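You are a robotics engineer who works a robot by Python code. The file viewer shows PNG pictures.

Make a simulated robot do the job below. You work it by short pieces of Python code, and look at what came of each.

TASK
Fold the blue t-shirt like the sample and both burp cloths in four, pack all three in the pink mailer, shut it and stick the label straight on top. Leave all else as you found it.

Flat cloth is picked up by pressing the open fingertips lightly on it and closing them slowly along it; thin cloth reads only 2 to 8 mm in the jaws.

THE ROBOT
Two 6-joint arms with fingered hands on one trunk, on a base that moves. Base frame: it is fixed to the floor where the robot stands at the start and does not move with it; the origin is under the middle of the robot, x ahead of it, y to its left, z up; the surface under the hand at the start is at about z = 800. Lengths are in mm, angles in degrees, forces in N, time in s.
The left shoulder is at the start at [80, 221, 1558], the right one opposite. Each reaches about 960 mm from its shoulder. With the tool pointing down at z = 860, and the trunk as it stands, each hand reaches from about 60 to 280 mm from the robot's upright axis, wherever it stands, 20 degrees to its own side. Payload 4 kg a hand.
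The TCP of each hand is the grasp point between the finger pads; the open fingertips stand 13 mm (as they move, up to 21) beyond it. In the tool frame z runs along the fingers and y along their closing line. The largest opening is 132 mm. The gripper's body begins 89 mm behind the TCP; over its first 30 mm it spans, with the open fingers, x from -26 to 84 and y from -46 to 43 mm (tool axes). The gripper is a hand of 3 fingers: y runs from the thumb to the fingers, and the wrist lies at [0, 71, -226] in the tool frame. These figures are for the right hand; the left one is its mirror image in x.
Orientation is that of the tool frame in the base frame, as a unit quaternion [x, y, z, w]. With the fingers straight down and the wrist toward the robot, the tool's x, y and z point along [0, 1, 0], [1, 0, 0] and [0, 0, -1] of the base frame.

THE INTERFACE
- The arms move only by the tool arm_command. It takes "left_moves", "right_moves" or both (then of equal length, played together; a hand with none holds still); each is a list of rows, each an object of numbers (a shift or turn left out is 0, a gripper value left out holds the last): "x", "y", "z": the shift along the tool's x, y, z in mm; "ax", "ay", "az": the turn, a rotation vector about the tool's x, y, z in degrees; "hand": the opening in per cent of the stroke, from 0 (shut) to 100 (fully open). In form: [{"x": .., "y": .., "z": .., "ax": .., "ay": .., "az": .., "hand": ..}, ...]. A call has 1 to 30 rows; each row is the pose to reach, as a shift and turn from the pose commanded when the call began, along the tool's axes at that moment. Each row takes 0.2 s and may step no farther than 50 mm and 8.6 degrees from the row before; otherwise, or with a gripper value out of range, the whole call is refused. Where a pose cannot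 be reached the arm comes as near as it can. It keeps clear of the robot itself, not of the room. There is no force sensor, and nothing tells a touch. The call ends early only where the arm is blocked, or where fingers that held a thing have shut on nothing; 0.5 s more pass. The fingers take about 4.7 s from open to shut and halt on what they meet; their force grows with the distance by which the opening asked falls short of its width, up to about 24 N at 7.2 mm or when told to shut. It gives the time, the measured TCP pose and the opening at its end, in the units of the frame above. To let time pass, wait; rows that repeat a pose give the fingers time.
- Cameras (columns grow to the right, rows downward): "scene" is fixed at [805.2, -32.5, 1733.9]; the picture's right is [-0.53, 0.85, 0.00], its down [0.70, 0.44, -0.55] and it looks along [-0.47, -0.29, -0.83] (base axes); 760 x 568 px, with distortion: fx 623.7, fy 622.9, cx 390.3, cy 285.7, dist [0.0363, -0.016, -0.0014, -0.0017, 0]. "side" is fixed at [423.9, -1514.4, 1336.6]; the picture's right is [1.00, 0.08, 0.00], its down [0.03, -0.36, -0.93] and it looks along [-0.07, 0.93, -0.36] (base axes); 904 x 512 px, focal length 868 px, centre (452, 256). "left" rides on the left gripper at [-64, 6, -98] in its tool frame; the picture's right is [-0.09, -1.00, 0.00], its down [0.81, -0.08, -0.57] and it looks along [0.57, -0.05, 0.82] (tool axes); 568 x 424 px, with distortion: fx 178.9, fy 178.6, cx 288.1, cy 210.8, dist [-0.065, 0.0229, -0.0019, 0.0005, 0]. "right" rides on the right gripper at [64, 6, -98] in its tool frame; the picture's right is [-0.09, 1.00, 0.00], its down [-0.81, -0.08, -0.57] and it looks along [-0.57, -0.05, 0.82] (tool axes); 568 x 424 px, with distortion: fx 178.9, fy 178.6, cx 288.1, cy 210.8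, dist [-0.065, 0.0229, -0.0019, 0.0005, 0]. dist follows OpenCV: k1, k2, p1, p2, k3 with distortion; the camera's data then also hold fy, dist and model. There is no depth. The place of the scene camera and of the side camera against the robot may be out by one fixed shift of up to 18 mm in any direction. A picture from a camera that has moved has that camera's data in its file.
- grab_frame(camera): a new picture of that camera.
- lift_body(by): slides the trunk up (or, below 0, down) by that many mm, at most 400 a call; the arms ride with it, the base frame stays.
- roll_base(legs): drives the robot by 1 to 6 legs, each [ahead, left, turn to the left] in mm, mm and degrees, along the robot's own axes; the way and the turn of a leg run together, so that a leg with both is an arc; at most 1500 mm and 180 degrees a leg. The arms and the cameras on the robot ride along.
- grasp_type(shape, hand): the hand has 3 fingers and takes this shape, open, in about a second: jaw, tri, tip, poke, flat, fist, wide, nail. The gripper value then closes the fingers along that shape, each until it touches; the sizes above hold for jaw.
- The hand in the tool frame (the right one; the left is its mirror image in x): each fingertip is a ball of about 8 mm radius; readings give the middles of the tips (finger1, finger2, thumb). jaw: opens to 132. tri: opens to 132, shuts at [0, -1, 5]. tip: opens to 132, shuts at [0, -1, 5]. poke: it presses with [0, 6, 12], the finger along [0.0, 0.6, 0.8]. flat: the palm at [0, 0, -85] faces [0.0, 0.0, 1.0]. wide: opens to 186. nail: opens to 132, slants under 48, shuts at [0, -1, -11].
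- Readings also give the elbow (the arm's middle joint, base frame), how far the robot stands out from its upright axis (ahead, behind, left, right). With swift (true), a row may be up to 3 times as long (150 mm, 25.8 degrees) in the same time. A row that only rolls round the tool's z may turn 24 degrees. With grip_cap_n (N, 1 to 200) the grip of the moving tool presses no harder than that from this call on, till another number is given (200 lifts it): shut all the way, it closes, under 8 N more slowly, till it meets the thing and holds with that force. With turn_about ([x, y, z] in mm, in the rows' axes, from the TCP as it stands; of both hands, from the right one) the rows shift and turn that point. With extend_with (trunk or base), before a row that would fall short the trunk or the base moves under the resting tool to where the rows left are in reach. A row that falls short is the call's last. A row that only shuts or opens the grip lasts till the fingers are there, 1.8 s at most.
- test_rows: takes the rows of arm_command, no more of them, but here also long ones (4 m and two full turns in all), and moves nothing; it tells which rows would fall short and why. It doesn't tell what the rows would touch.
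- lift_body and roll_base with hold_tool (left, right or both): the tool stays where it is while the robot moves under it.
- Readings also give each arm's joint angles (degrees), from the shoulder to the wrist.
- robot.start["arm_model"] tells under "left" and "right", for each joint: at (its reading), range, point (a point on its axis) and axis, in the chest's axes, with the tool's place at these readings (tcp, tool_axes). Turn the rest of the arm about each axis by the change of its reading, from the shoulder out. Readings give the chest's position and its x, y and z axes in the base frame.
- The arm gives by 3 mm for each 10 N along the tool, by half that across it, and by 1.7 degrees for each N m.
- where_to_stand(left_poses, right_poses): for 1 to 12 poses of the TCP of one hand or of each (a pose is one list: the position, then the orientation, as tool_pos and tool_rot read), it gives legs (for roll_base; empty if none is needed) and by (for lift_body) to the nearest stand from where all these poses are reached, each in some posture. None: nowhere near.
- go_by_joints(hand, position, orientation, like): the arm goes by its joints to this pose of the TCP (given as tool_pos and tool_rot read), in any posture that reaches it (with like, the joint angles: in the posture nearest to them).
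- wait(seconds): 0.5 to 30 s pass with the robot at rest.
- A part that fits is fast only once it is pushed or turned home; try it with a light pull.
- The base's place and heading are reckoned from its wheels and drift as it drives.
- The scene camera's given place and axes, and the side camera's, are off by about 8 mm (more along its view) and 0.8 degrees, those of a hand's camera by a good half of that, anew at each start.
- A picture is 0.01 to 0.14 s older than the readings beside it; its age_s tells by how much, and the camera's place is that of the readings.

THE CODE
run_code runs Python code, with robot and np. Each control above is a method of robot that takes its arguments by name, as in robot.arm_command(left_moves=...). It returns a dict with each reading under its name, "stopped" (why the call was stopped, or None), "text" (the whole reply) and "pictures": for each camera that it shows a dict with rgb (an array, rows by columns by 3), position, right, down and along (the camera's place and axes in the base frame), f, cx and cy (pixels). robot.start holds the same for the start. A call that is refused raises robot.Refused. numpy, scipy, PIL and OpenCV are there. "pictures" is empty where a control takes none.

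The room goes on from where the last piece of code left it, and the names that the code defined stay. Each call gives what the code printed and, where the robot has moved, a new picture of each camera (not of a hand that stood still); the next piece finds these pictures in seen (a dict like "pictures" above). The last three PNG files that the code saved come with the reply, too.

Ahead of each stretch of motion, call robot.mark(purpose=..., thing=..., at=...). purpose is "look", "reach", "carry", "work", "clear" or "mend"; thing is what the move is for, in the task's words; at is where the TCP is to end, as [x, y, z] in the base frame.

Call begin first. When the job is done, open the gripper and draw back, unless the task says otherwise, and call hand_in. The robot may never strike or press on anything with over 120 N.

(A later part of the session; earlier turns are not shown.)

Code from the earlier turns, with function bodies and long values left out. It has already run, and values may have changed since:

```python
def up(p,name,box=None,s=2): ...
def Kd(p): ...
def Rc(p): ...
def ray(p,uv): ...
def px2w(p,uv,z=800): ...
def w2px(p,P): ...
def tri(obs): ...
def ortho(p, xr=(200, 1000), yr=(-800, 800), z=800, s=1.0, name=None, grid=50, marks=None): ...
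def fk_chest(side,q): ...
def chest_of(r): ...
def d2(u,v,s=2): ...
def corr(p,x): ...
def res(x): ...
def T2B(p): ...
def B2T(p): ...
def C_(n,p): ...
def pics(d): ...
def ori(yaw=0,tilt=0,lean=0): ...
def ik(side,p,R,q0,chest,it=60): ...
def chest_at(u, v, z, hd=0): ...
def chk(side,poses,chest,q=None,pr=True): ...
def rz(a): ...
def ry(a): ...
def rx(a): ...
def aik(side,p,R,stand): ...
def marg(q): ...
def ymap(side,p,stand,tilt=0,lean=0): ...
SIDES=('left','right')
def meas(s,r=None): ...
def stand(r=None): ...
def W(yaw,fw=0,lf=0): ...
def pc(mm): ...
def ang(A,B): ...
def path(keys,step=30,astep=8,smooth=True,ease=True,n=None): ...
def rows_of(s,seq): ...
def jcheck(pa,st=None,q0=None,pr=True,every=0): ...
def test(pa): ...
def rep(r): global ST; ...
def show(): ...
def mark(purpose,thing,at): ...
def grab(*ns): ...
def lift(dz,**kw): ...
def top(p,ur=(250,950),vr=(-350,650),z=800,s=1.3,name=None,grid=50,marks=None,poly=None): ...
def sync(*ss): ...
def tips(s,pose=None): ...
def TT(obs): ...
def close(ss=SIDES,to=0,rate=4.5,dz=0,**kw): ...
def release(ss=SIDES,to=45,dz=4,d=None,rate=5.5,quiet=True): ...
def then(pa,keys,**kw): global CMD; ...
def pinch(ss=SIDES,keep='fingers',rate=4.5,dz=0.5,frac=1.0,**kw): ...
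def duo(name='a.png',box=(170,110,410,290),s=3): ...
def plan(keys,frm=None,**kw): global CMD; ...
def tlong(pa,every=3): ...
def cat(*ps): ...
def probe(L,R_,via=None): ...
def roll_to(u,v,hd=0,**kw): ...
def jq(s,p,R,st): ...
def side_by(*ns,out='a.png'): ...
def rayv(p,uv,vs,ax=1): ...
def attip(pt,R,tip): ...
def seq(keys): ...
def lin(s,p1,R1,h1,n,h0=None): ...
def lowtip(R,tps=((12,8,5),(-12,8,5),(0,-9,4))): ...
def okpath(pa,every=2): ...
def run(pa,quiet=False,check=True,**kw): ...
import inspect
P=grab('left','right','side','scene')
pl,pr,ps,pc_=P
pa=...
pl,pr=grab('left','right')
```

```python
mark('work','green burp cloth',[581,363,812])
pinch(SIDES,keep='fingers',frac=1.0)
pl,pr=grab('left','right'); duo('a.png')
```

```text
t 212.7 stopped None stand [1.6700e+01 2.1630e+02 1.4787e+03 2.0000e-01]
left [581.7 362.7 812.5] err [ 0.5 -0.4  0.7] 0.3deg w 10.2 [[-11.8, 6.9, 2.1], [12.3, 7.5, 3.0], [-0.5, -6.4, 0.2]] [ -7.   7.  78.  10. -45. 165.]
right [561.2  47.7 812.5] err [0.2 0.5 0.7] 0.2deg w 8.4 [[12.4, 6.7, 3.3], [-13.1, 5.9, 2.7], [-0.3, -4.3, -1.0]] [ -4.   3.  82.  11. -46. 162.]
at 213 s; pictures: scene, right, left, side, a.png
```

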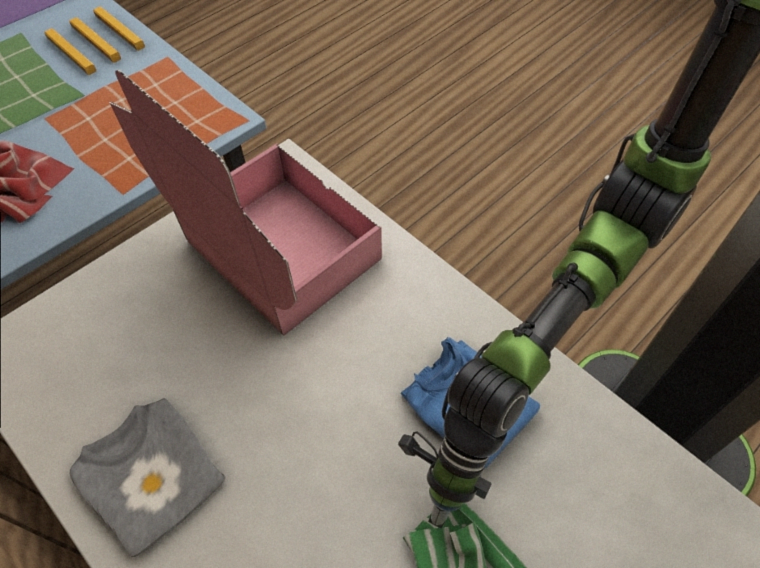

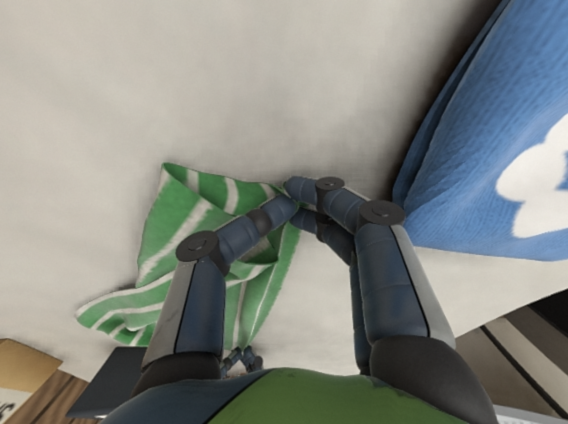

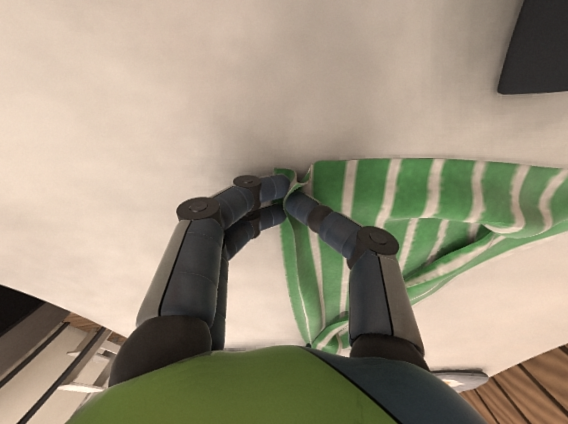

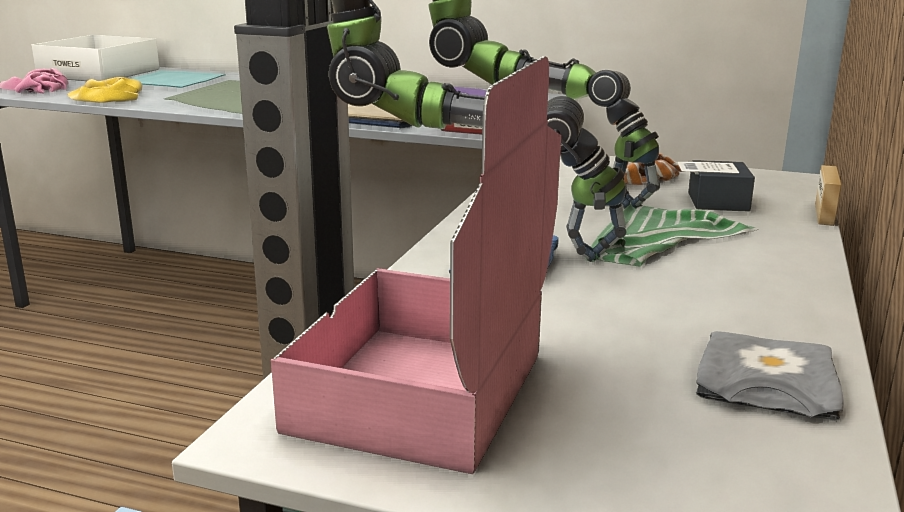

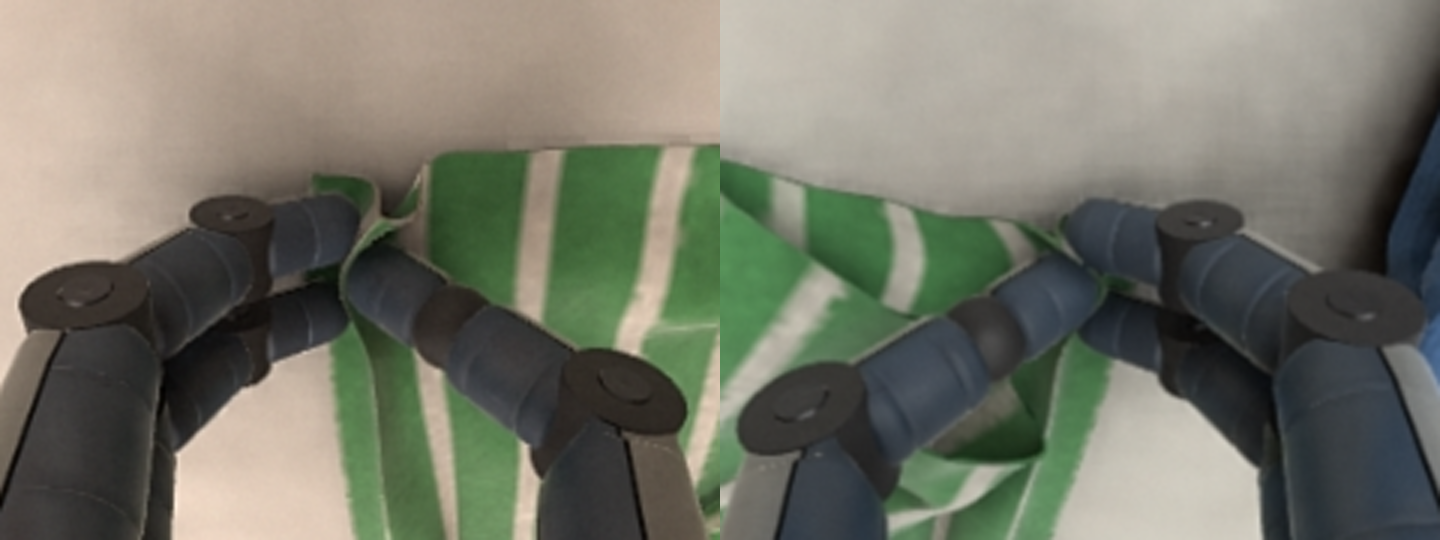

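```python
mark('carry','green burp cloth',[590,357,900])
pa=path({'left':[((582,362,835),None,None),((590,357,900),W(160,6),None)],'right':[((562,48,835),None,None),((580,46,900),W(-160,6),None)]},step=20)
run(pa)
pl,pr=grab('left','right'); duo('a.png')
```

```text
t 214.5 stopped None stand [1.6700e+01 2.1630e+02 1.4786e+03 2.0000e-01]
left [589.9 357.  900. ] err [-0.1 -0.   0. ] 0.3deg w 9.6 [[-11.4, 5.6, 2.7], [12.3, 7.5, 3.0], [-0.5, -6.4, 0.2]] [ -8.   3.  95.   9. -53. 164.]
right [580.5  45.8 900. ] err [ 0.5 -0.2  0. ] 0.1deg w 6.5 [[11.8, 6.0, 3.0], [-13.1, 5.9, 2.7], [-0.2, -4.3, -0.8]] [ -4.   1.  98.  12. -54. 160.]
at 215 s; pictures: scene, right, left, side, a.png
```

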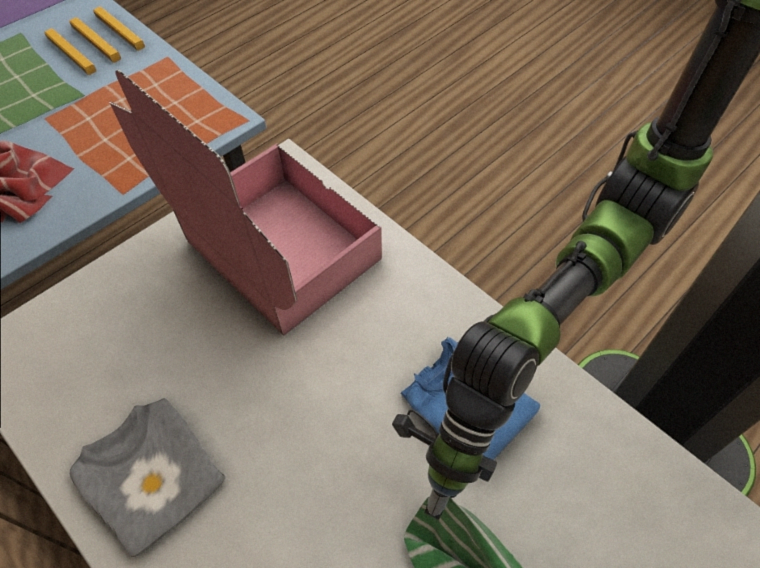

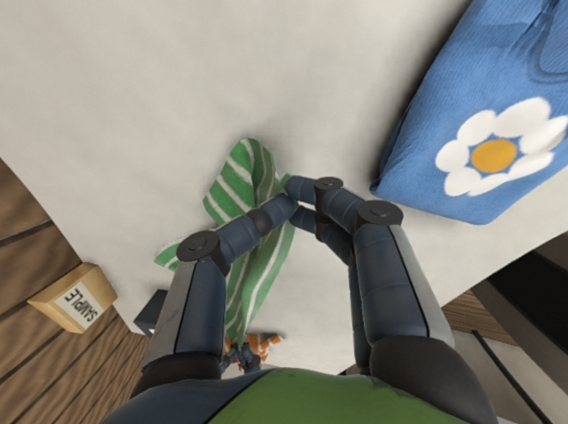

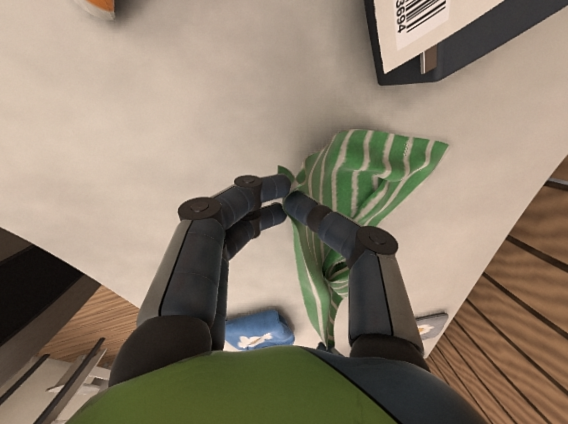

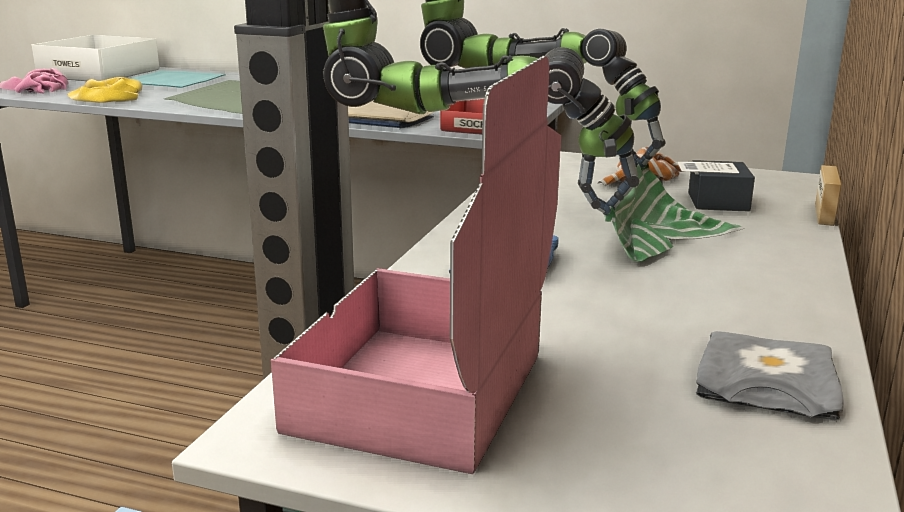

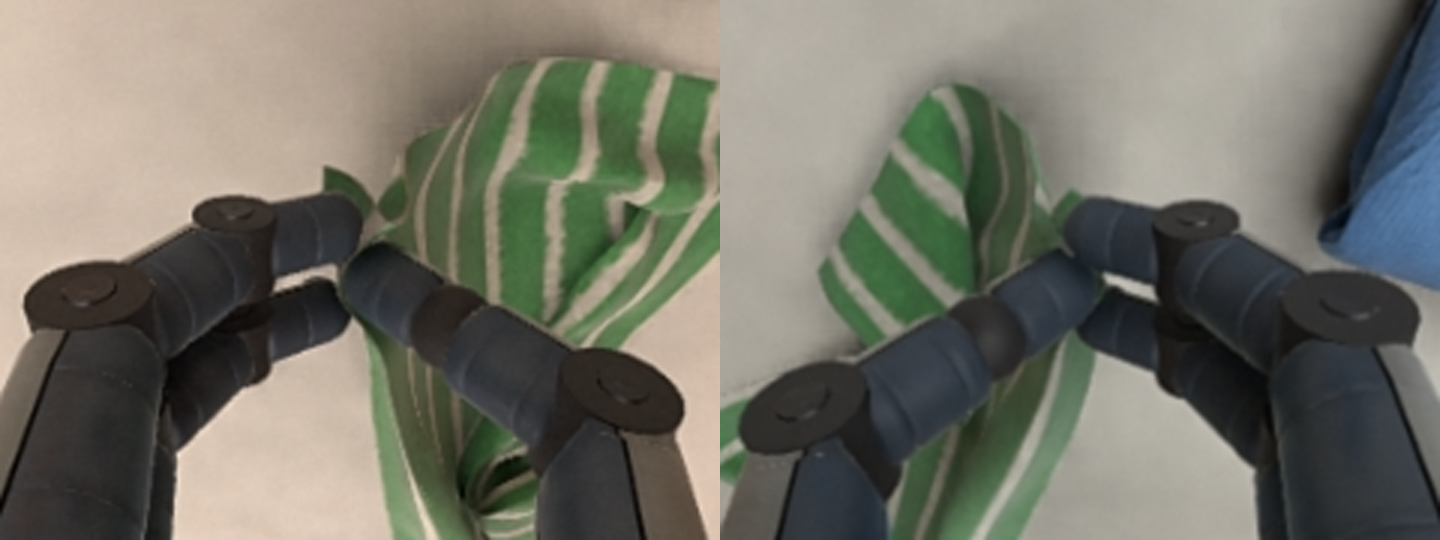

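```python
mark('carry','green burp cloth',[570,345,1125])
pa=path({'left':[((605,348,1030),W(160,16),None),((570,345,1125),W(160,25),None)],'right':[((605,37,1030),W(-160,16),None),((570,32,1125),W(-160,25),None)]},step=28)
run(pa)
robot.wait(seconds=0.5)
pl,pr,ps,pc_=grab('left','right','side','scene'); duo('a.png',box=(140,80,440,380),s=2); up(ps,'s.png',(520,30,800,290),3)
```

```text
t 217.9 stopped None stand [1.6700e+01 2.1630e+02 1.4786e+03 2.0000e-01]
left [ 569.7  345.9 1125.3] err [-0.3  0.9  0.3] 0.3deg w 9.3 [[-11.4, 5.6, 2.7], [12.3, 7.5, 3.0], [-0.5, -5.6, 0.5]] [-12.   0. 131.   2. -67. 169.]
right [ 569.8   32.2 1124.7] err [-0.2  0.2 -0.3] 0.2deg w 6.5 [[11.8, 6.0, 3.0], [-13.1, 5.9, 2.7], [-0.2, -4.3, -0.8]] [ -2.  -1. 133.  11. -68. 161.]
at 220 s; pictures: scene, right, left, side, a.png, s.png
```

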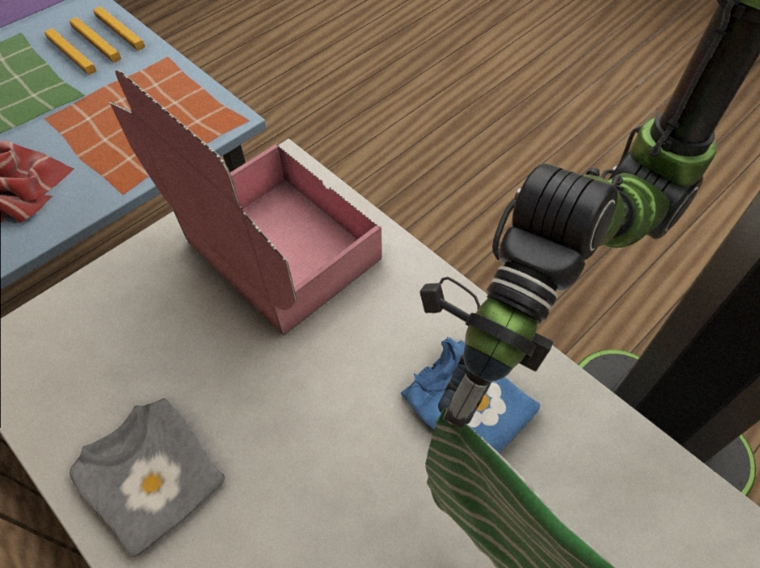

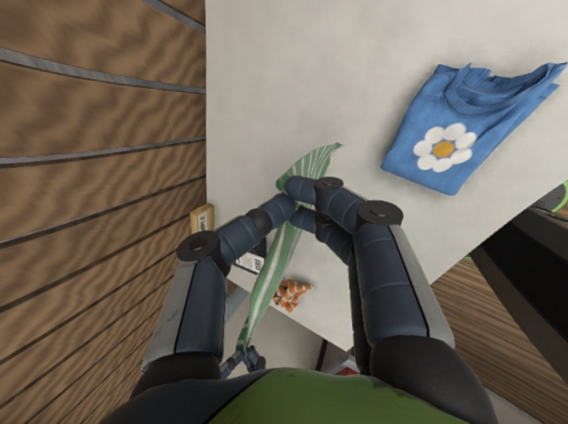

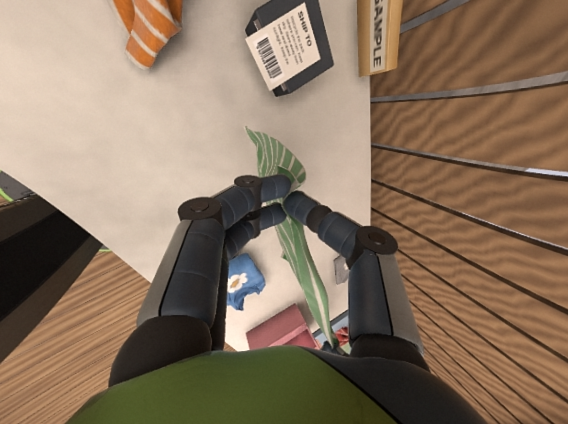

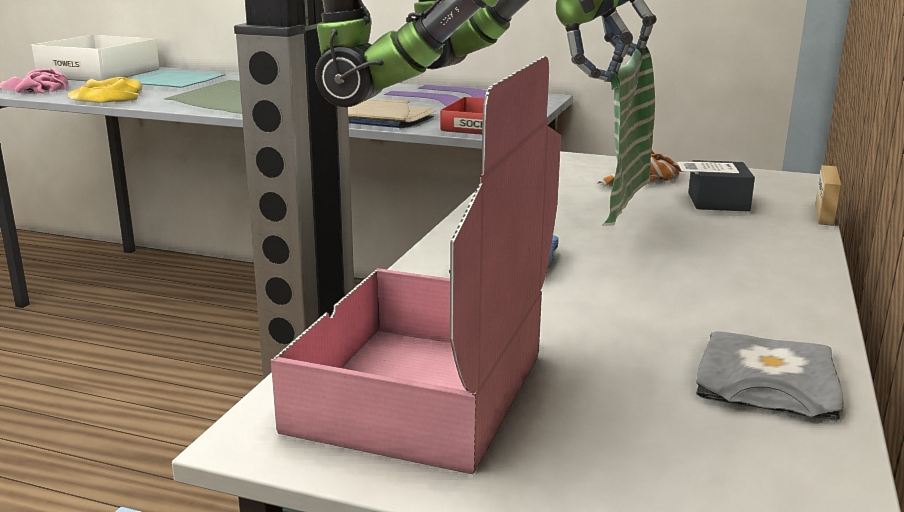

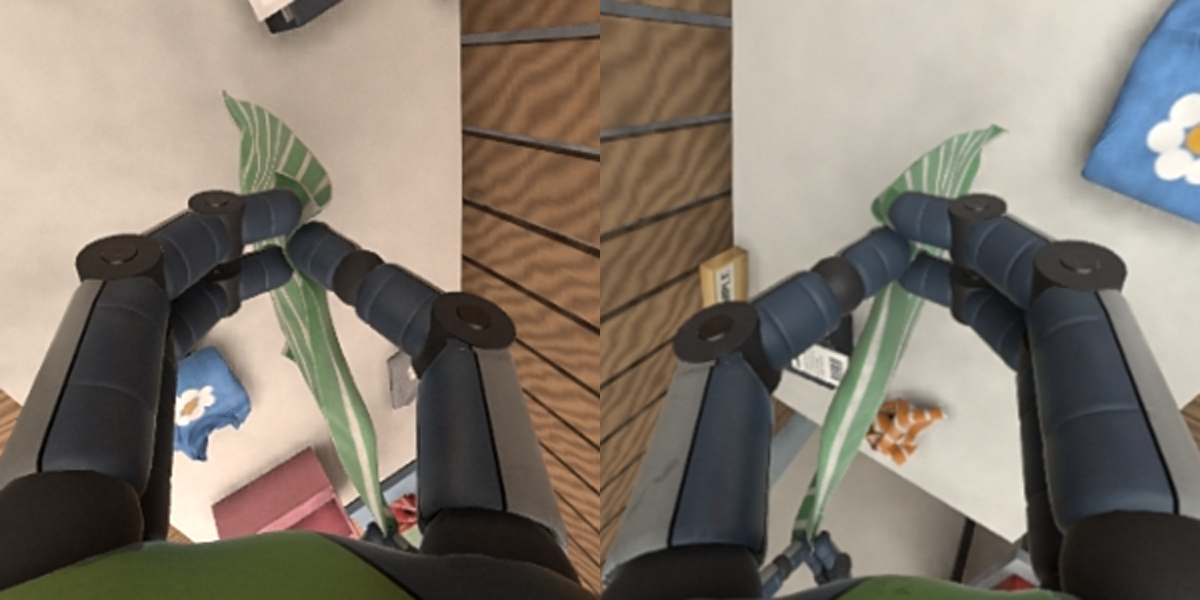

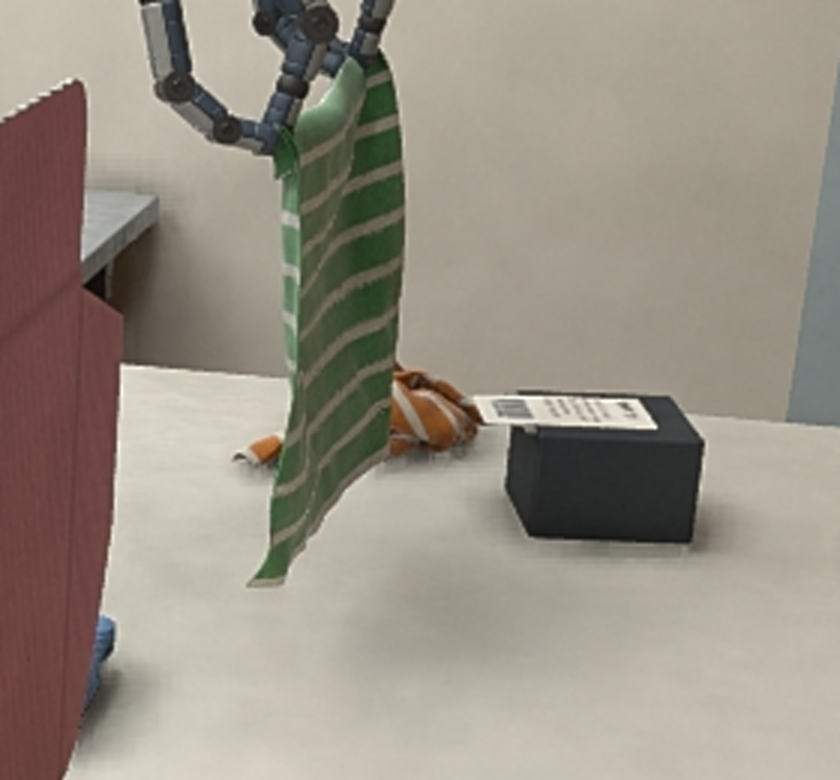

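```python
print(TT([(pr,(343.5,145)),(ps,(602.5,225))]))
print(TT([(pl,(251.5,125.5)),(ps,(649,181))]))
up(pl,'l.png',(230,0,350,110),7); up(ps,'s.png',(670,145,770,215),8)
LBL1=(pl,ps)
```

```text
(array([576.6,  27.9, 867.8]), [1.5, 1.5])
(array([617.8, 370.1, 857.8]), [6.5, 6.5])
at 220 s; pictures: l.png, s.png
```

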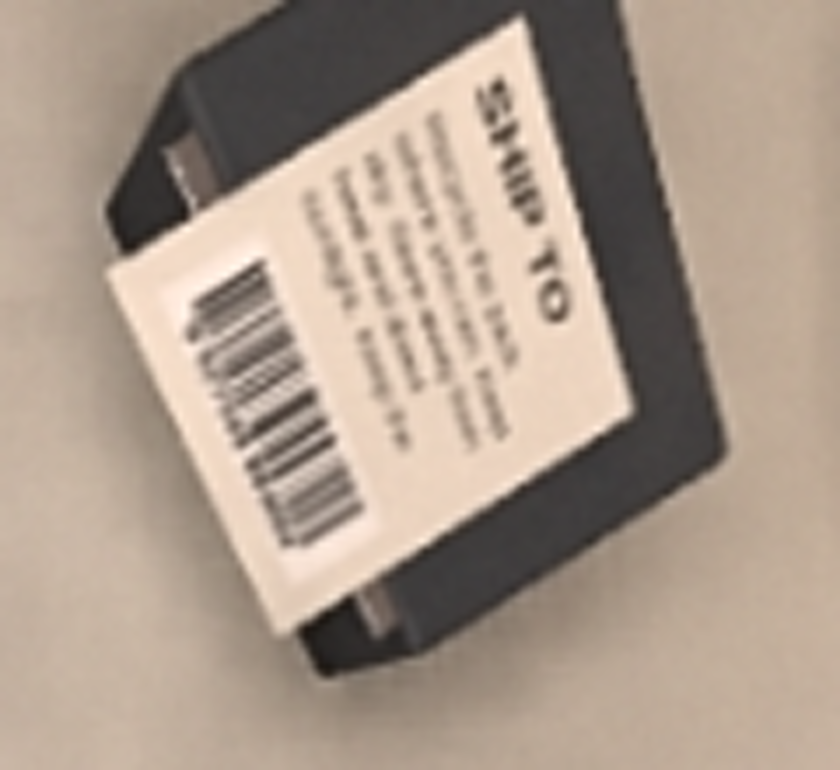

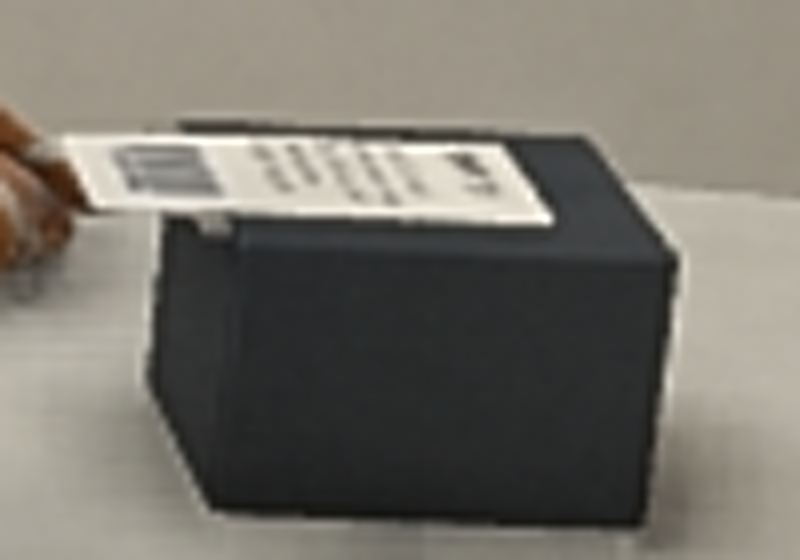

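```python
LC=[]
for a,b in (((522,15),(501,143)),((634,410),(554,225)),((282,637),(92,209)),((107,270),(60,136))):
    r=TT([(pl,(230+a[0]/7-.5,a[1]/7-.5)),(ps,(670+b[0]/8-.5,145+b[1]/8-.5))]); print(r); LC.append(r[0])
mark('work','green burp cloth',[722,332,922])
def two(L,vl,vr,yaw=160):
    return {'left':[((u,vl,z),W(yaw,f),None) for u,z,f in L],'right':[((u,vr,z),W(-yaw,f),None) for u,z,f in L]}
pa=path(two([(545,1078,25),(590,1022,24),(722,922,20)],332,19),step=22)
run(pa)
pl,pr,ps,pc_=grab('left','right','side','scene')
top(pl,(450,850),(-50,450),801,1.5,'tl.png'); top(pr,(450,850),(-50,450),801,1.5,'tr.png'); side_by('tl.png','tr.png',out='t.png'); up(ps,'s.png',(550,100,800,290),4)
```

```text
(array([765.5, 514.6, 873.5]), [0.4, 0.4])
(array([782.1, 441.1, 872.1]), [1.2, 1.2])
(array([670.7, 415.4, 872.4]), [1.8, 1.8])
(array([654.9, 490. , 871.6]), [0.9, 0.9])
t 223.3 stopped None stand [1.6700e+01 2.1630e+02 1.4786e+03 2.0000e-01]
left [721.7 331.7 922.6] err [-0.3 -0.3  0.6] 0.3deg w 9.3 [[-11.4, 5.6, 2.7], [12.3, 7.5, 3.0], [-0.5, -5.6, 0.5]] [-10.  16.  77.   8. -34. 162.]
right [721.9  18.6 922.1] err [-0.1 -0.4  0.1] 0.4deg w 6.5 [[11.8, 6.0, 3.0], [-13.1, 5.9, 2.7], [-0.2, -4.3, -0.8]] [  0.  15.  79.  22. -38. 147.]
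at 224 s; pictures: scene, right, left, side, t.png, s.png
```

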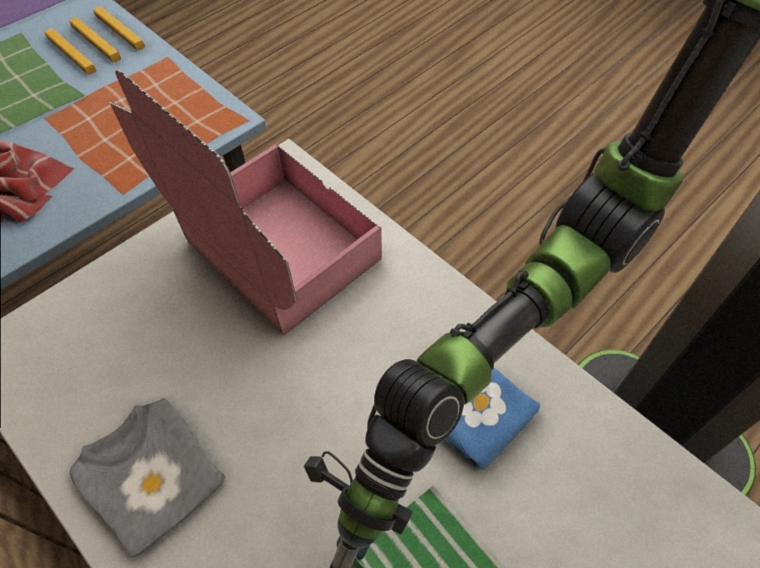

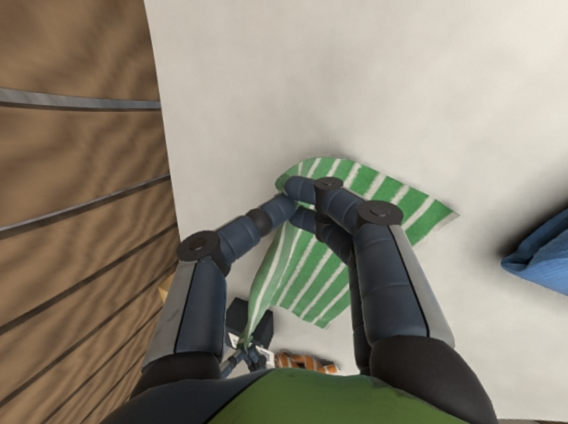

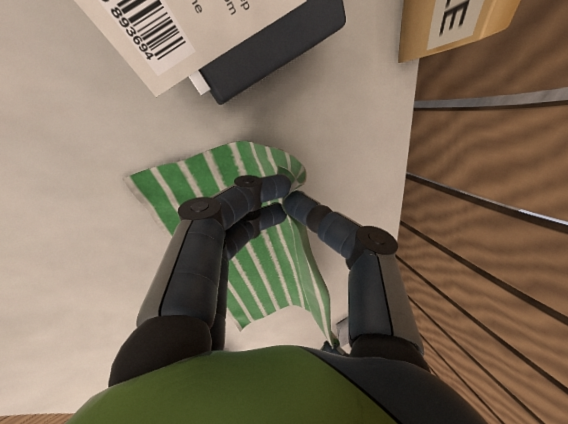

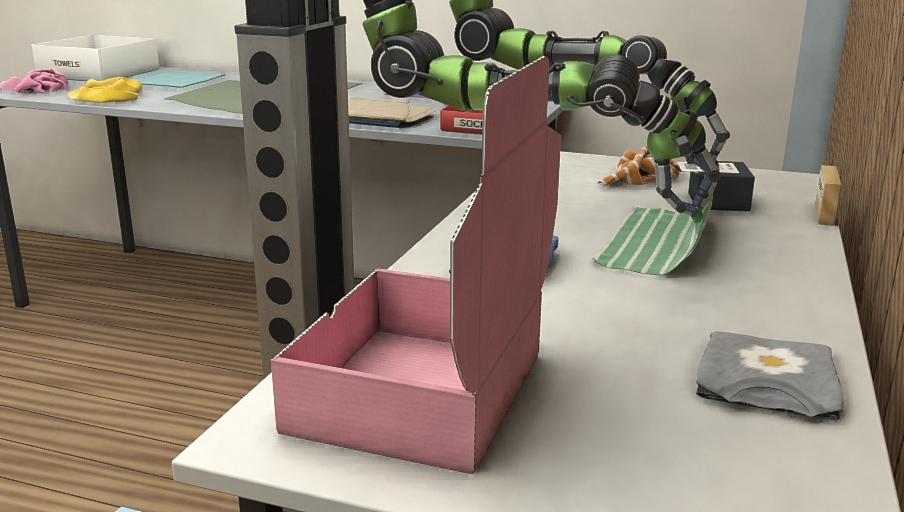

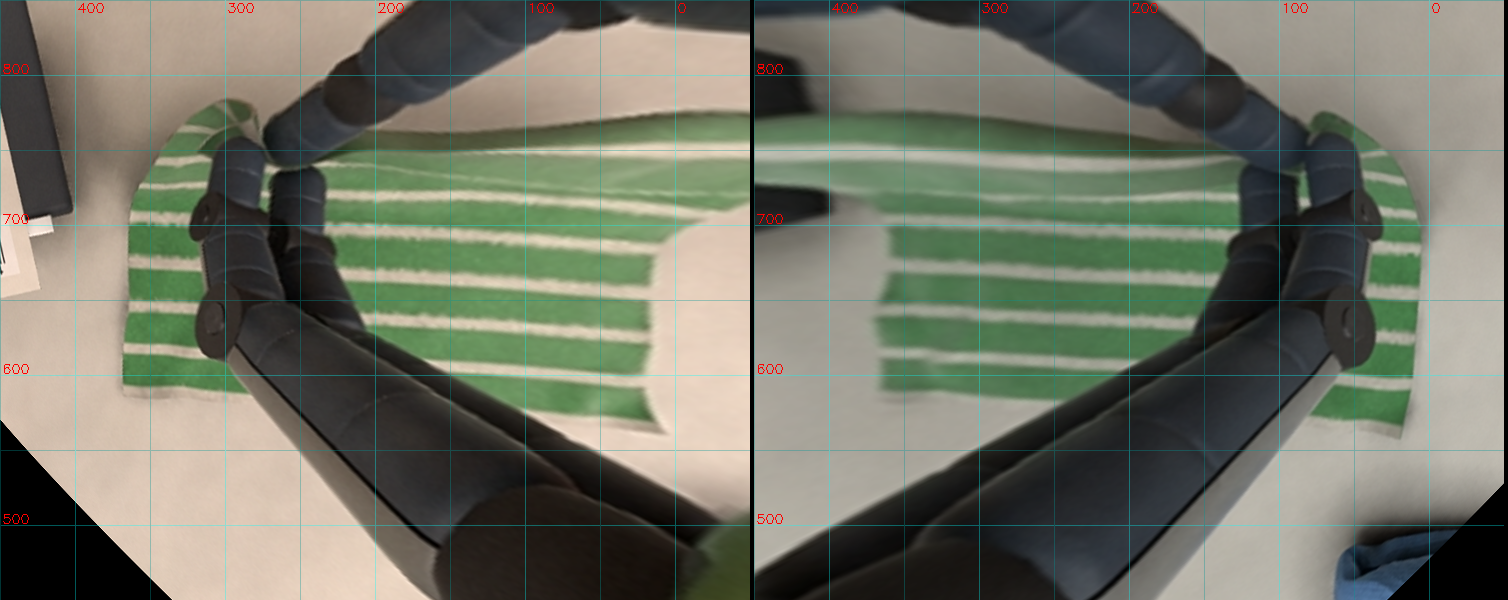

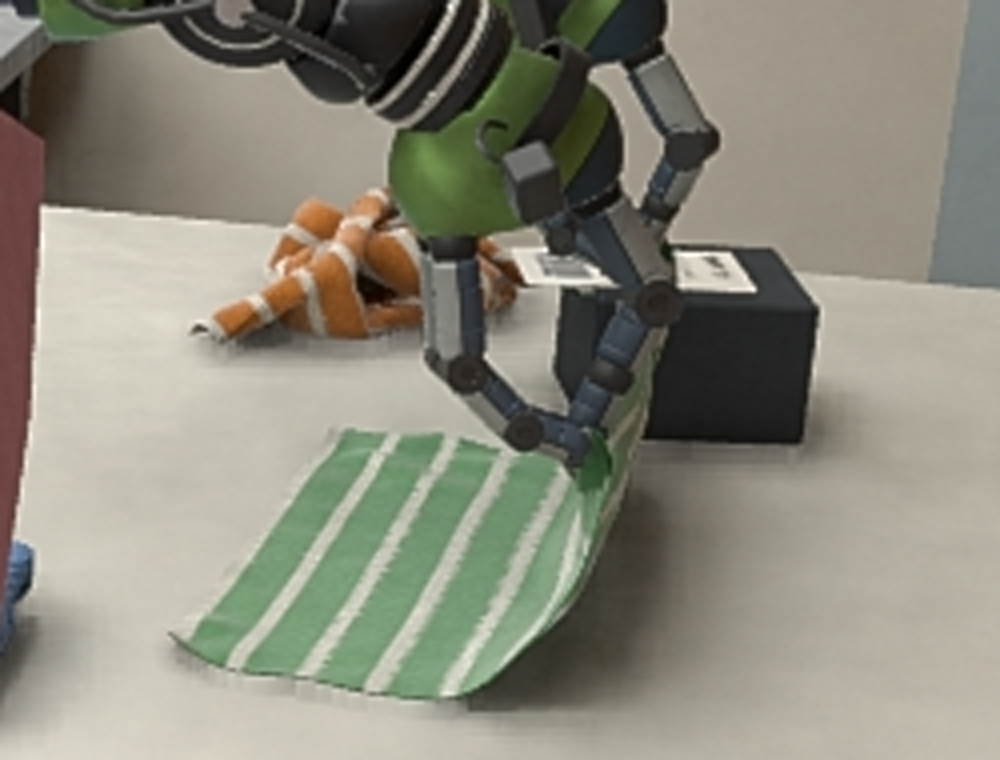

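```python
mark('work','green burp cloth',[614,344,820])
Lk=[((754,335,894),W(160,20),None),((718,338,881),W(160,17),None),((660,342,858),W(161,10),None),((622,344,833),W(162,4),None),((615,344.5,821),W(162,2),None)]
Rk=[((734,22,900),W(-161,20),None),((692,25,886),W(-162,17),None),((630,29,861),W(-163,10),None),((589,31,834),W(-164,4),None),((581,31.5,821),W(-164,2),None)]
pa=path({'left':Lk,'right':Rk},step=18)
run(pa)
pl,pr,ps,pc_=grab('left','right','side','scene')
top(pl,(450,850),(-50,450),803,1.5,'tl.png'); top(pr,(450,850),(-50,450),803,1.5,'tr.png'); side_by('tl.png','tr.png',out='t.png'); duo('a.png')
```

```text
t 227.1 stopped None stand [1.6700e+01 2.1630e+02 1.4786e+03 2.0000e-01]
left [615.4 344.4 821. ] err [ 0.4 -0.1  0. ] 0.4deg w 9.3 [[-11.4, 5.6, 2.7], [12.3, 7.5, 3.0], [-0.5, -5.6, 0.5]] [ -9.  11.  73.   9. -43. 166.]
right [581.  31. 821.] err [-0.  -0.5  0. ] 0.3deg w 6.5 [[11.8, 6.0, 3.0], [-13.1, 5.9, 2.7], [-0.2, -4.3, -0.8]] [ -2.   4.  82.  12. -45. 161.]
at 227 s; pictures: scene, right, left, side, t.png, a.png
```

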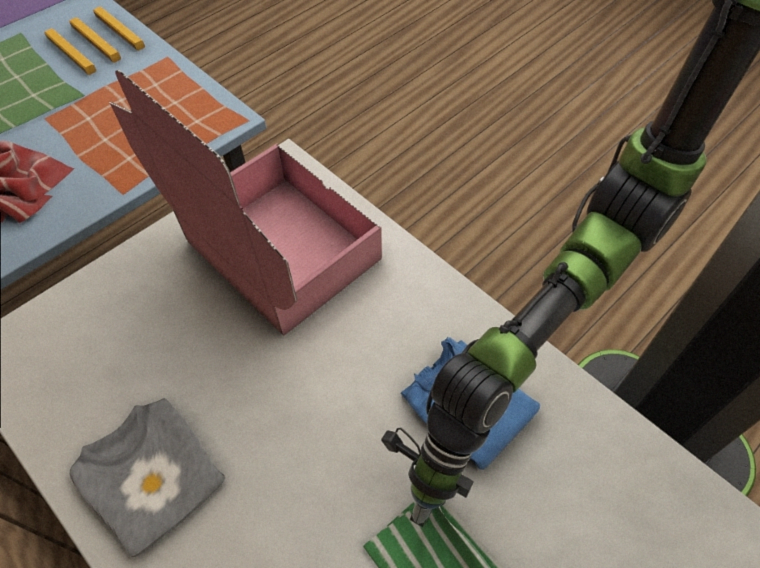

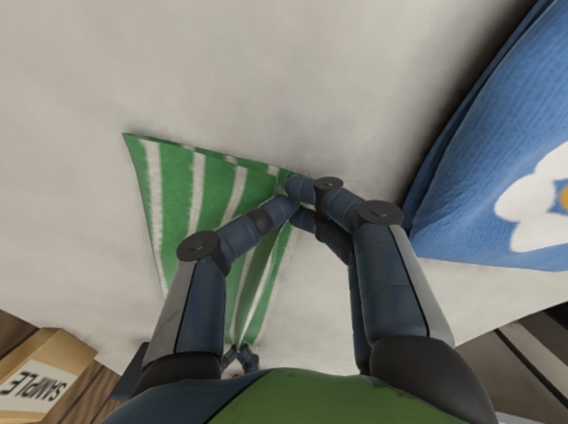

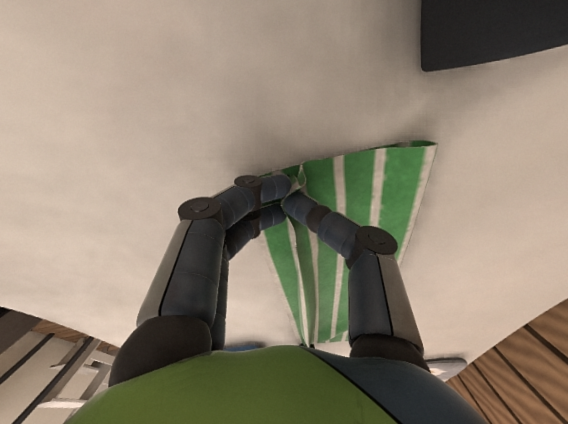

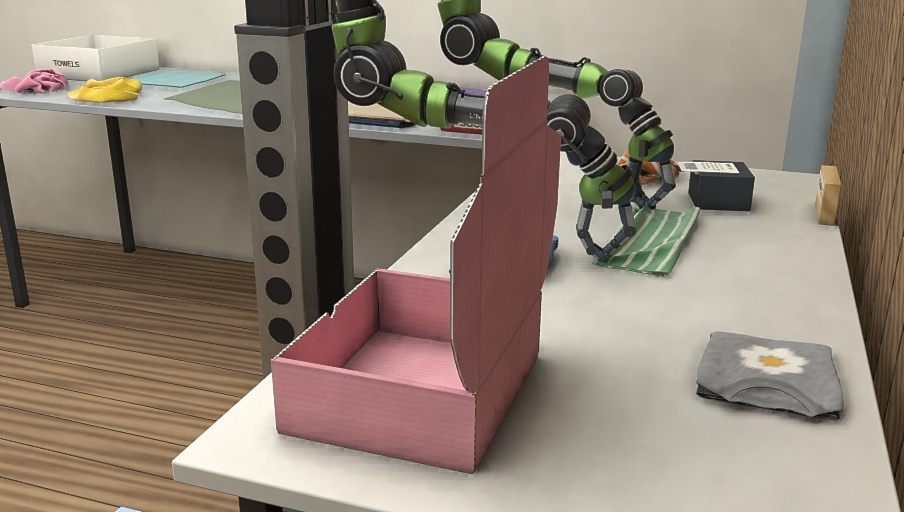

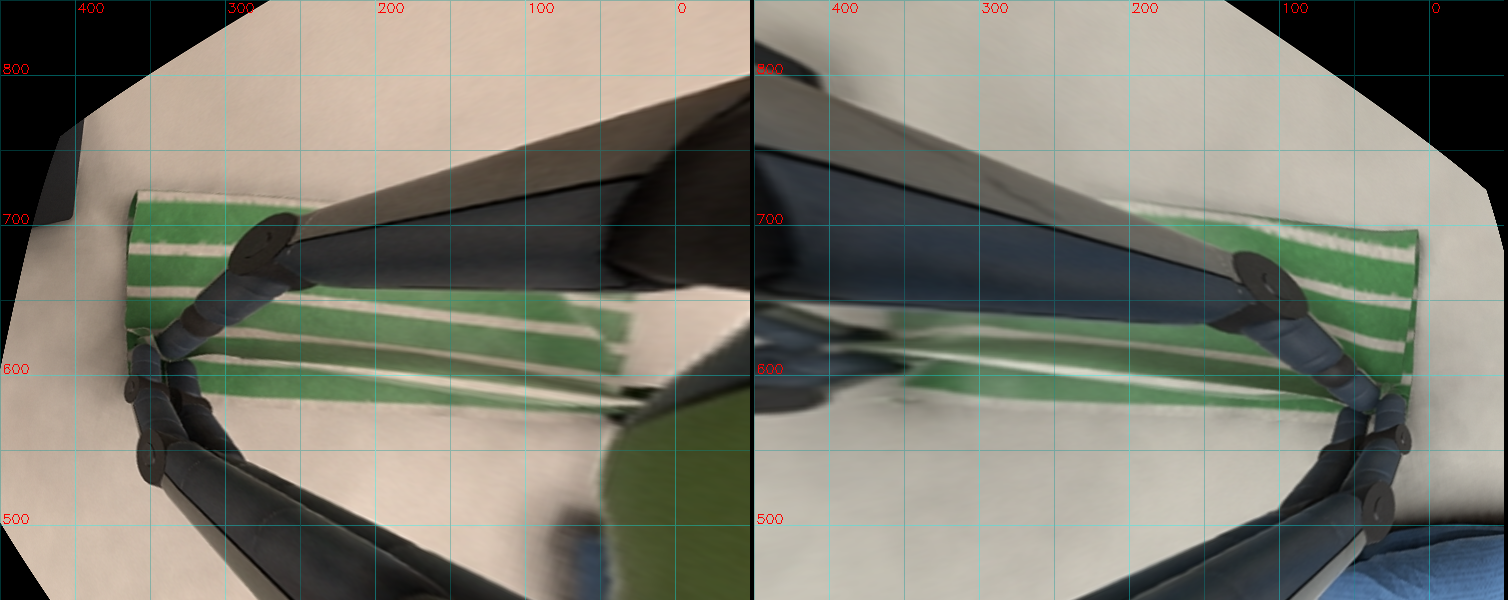

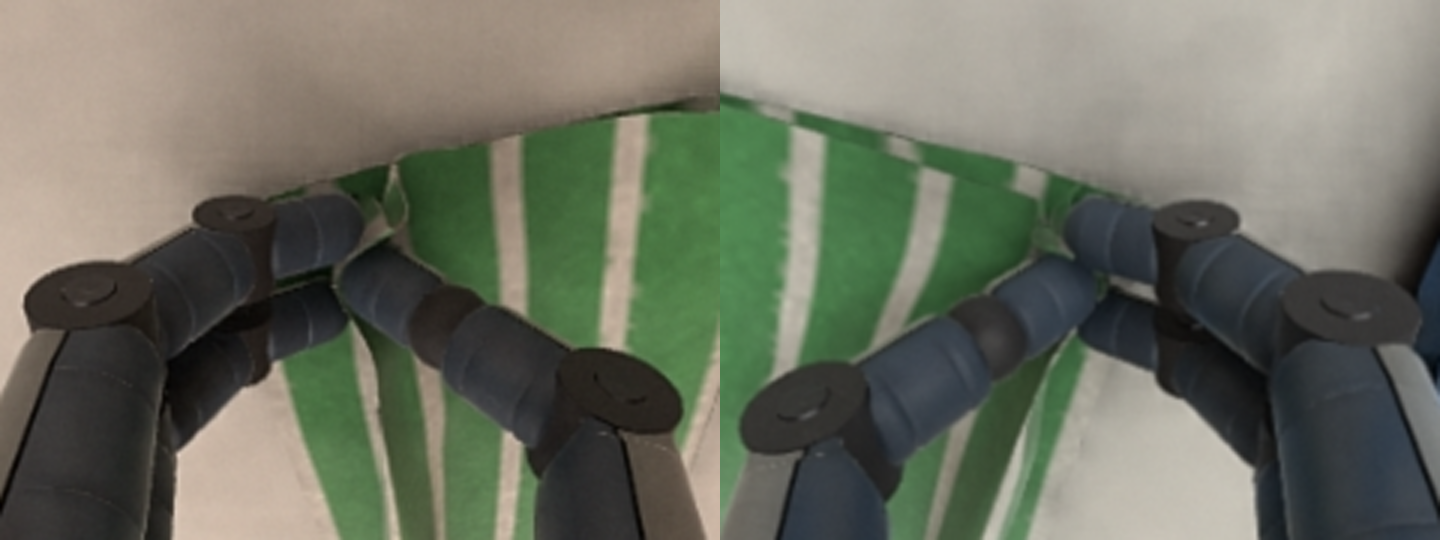

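```python
mark('clear','green burp cloth',[585,348,880])
pa=release(SIDES,to=44,d=(-26,0,1))
p2=plan({'left':[((582,346,845),None,None),((580,345,885),None,None)],'right':[((548,31,845),None,None),((552,40,885),None,None)]},frm=pa,step=22)
run(cat(pa,p2))
pl,pr,ps,pc_=grab('left','right','side','scene')
top(pl,(450,850),(-50,450),803,1.5,'tl.png'); top(pr,(450,850),(-50,450),803,1.5,'tr.png'); side_by('tl.png','tr.png',out='t.png'); up(ps,'s.png',(550,150,750,290),5)
```

```text
t 230.2 stopped None stand [1.6800e+01 2.1630e+02 1.4786e+03 2.0000e-01]
left [579.8 345.1 885.3] err [-0.2  0.1  0.3] 0.4deg w 43.4 [[-11.2, 29.8, 4.6], [11.4, 29.8, 5.3], [-0.4, -31.1, 3.4]] [-10.   4.  92.   7. -55. 169.]
right [552.1  39.5 884.7] err [ 0.1 -0.5 -0.3] 0.2deg w 43.4 [[11.1, 29.8, 6.4], [-12.1, 29.7, 6.0], [-0.1, -31.7, 3.6]] [ -4.  -1.  98.   9. -56. 166.]
at 230 s; pictures: scene, right, left, side, t.png, s.png
```

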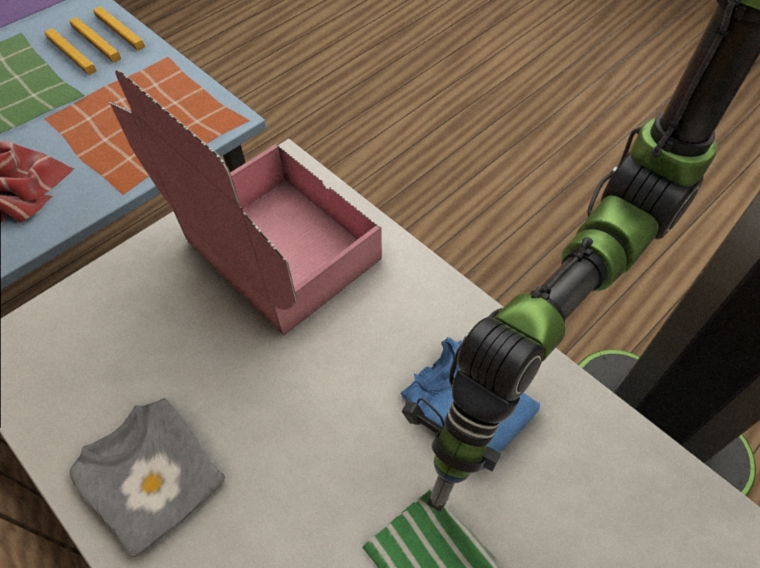

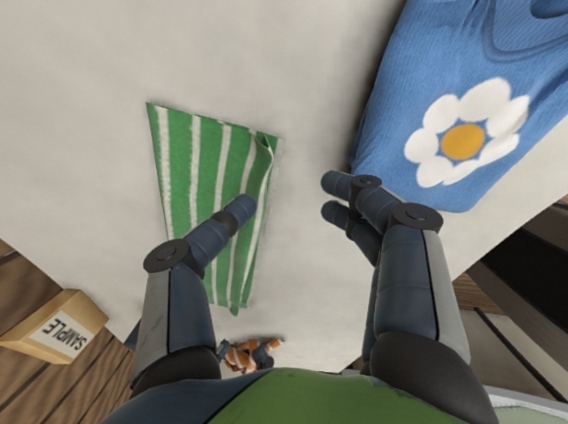

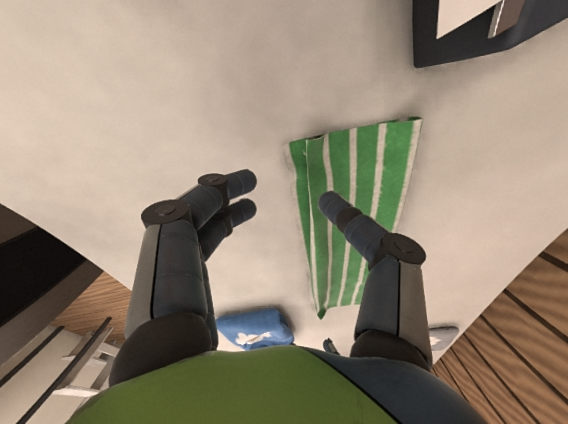

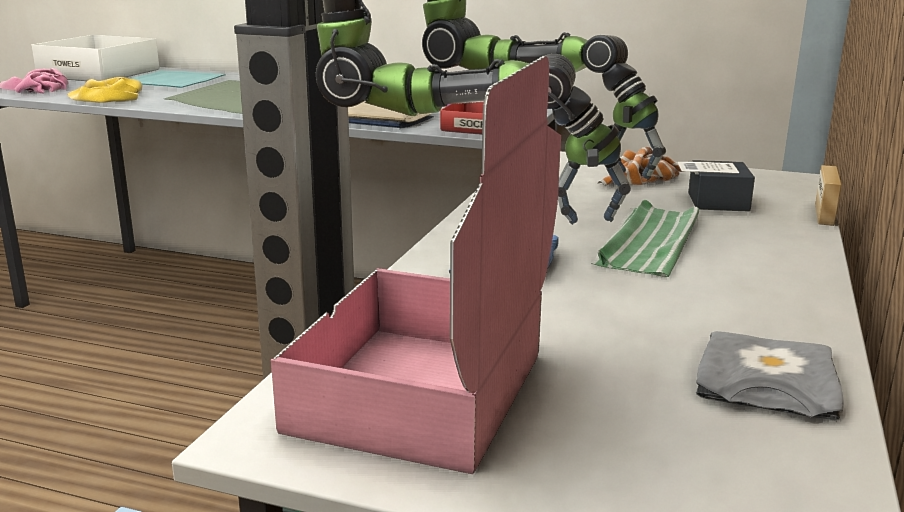

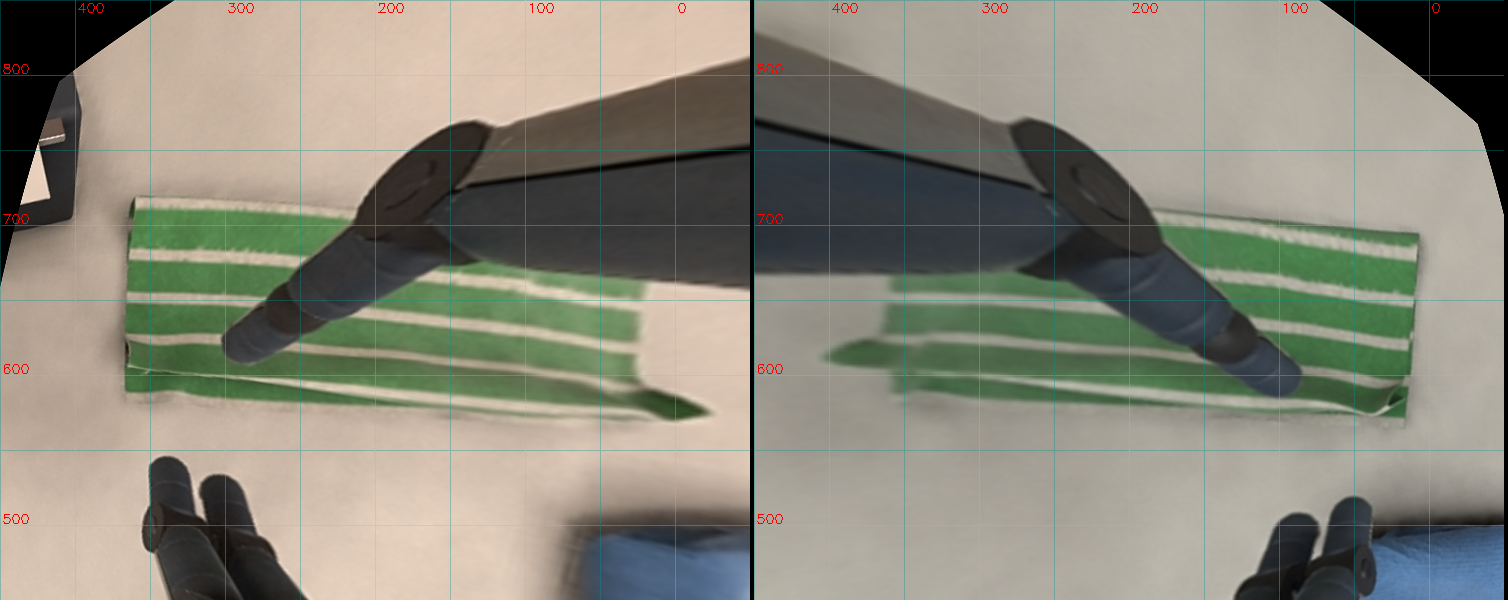

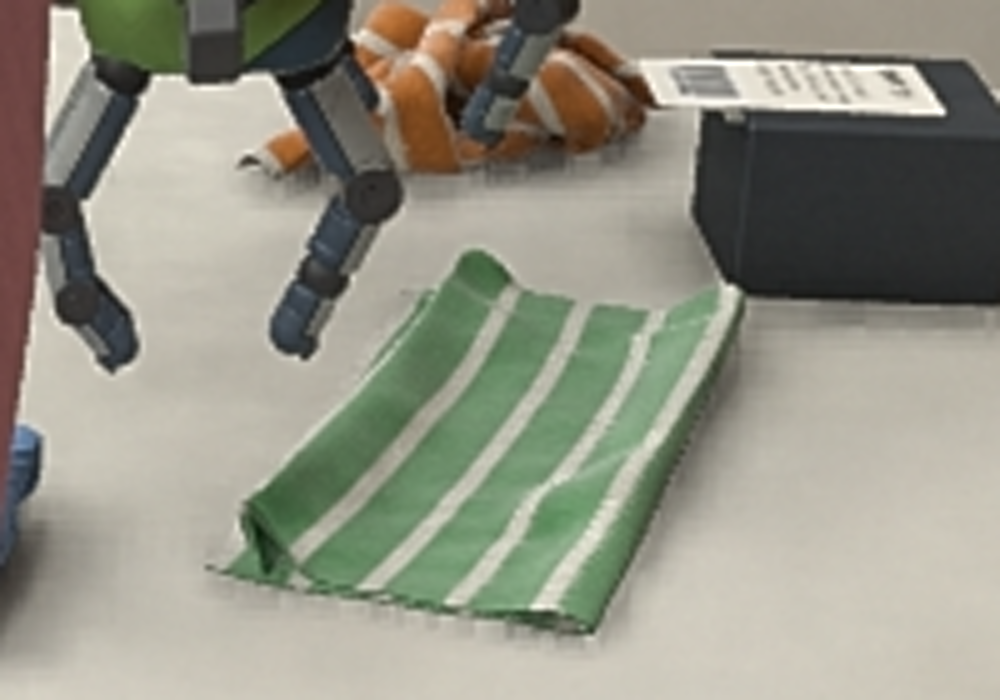

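```python
up(pl,'l.png',(260,105,370,205),8); up(pr,'r.png',(200,100,310,200),8); side_by('l.png','r.png',out='t.png'); up(pc_,'c.png',(380,470,480,560),8)
```

```text
at 230 s; pictures: t.png, c.png
```

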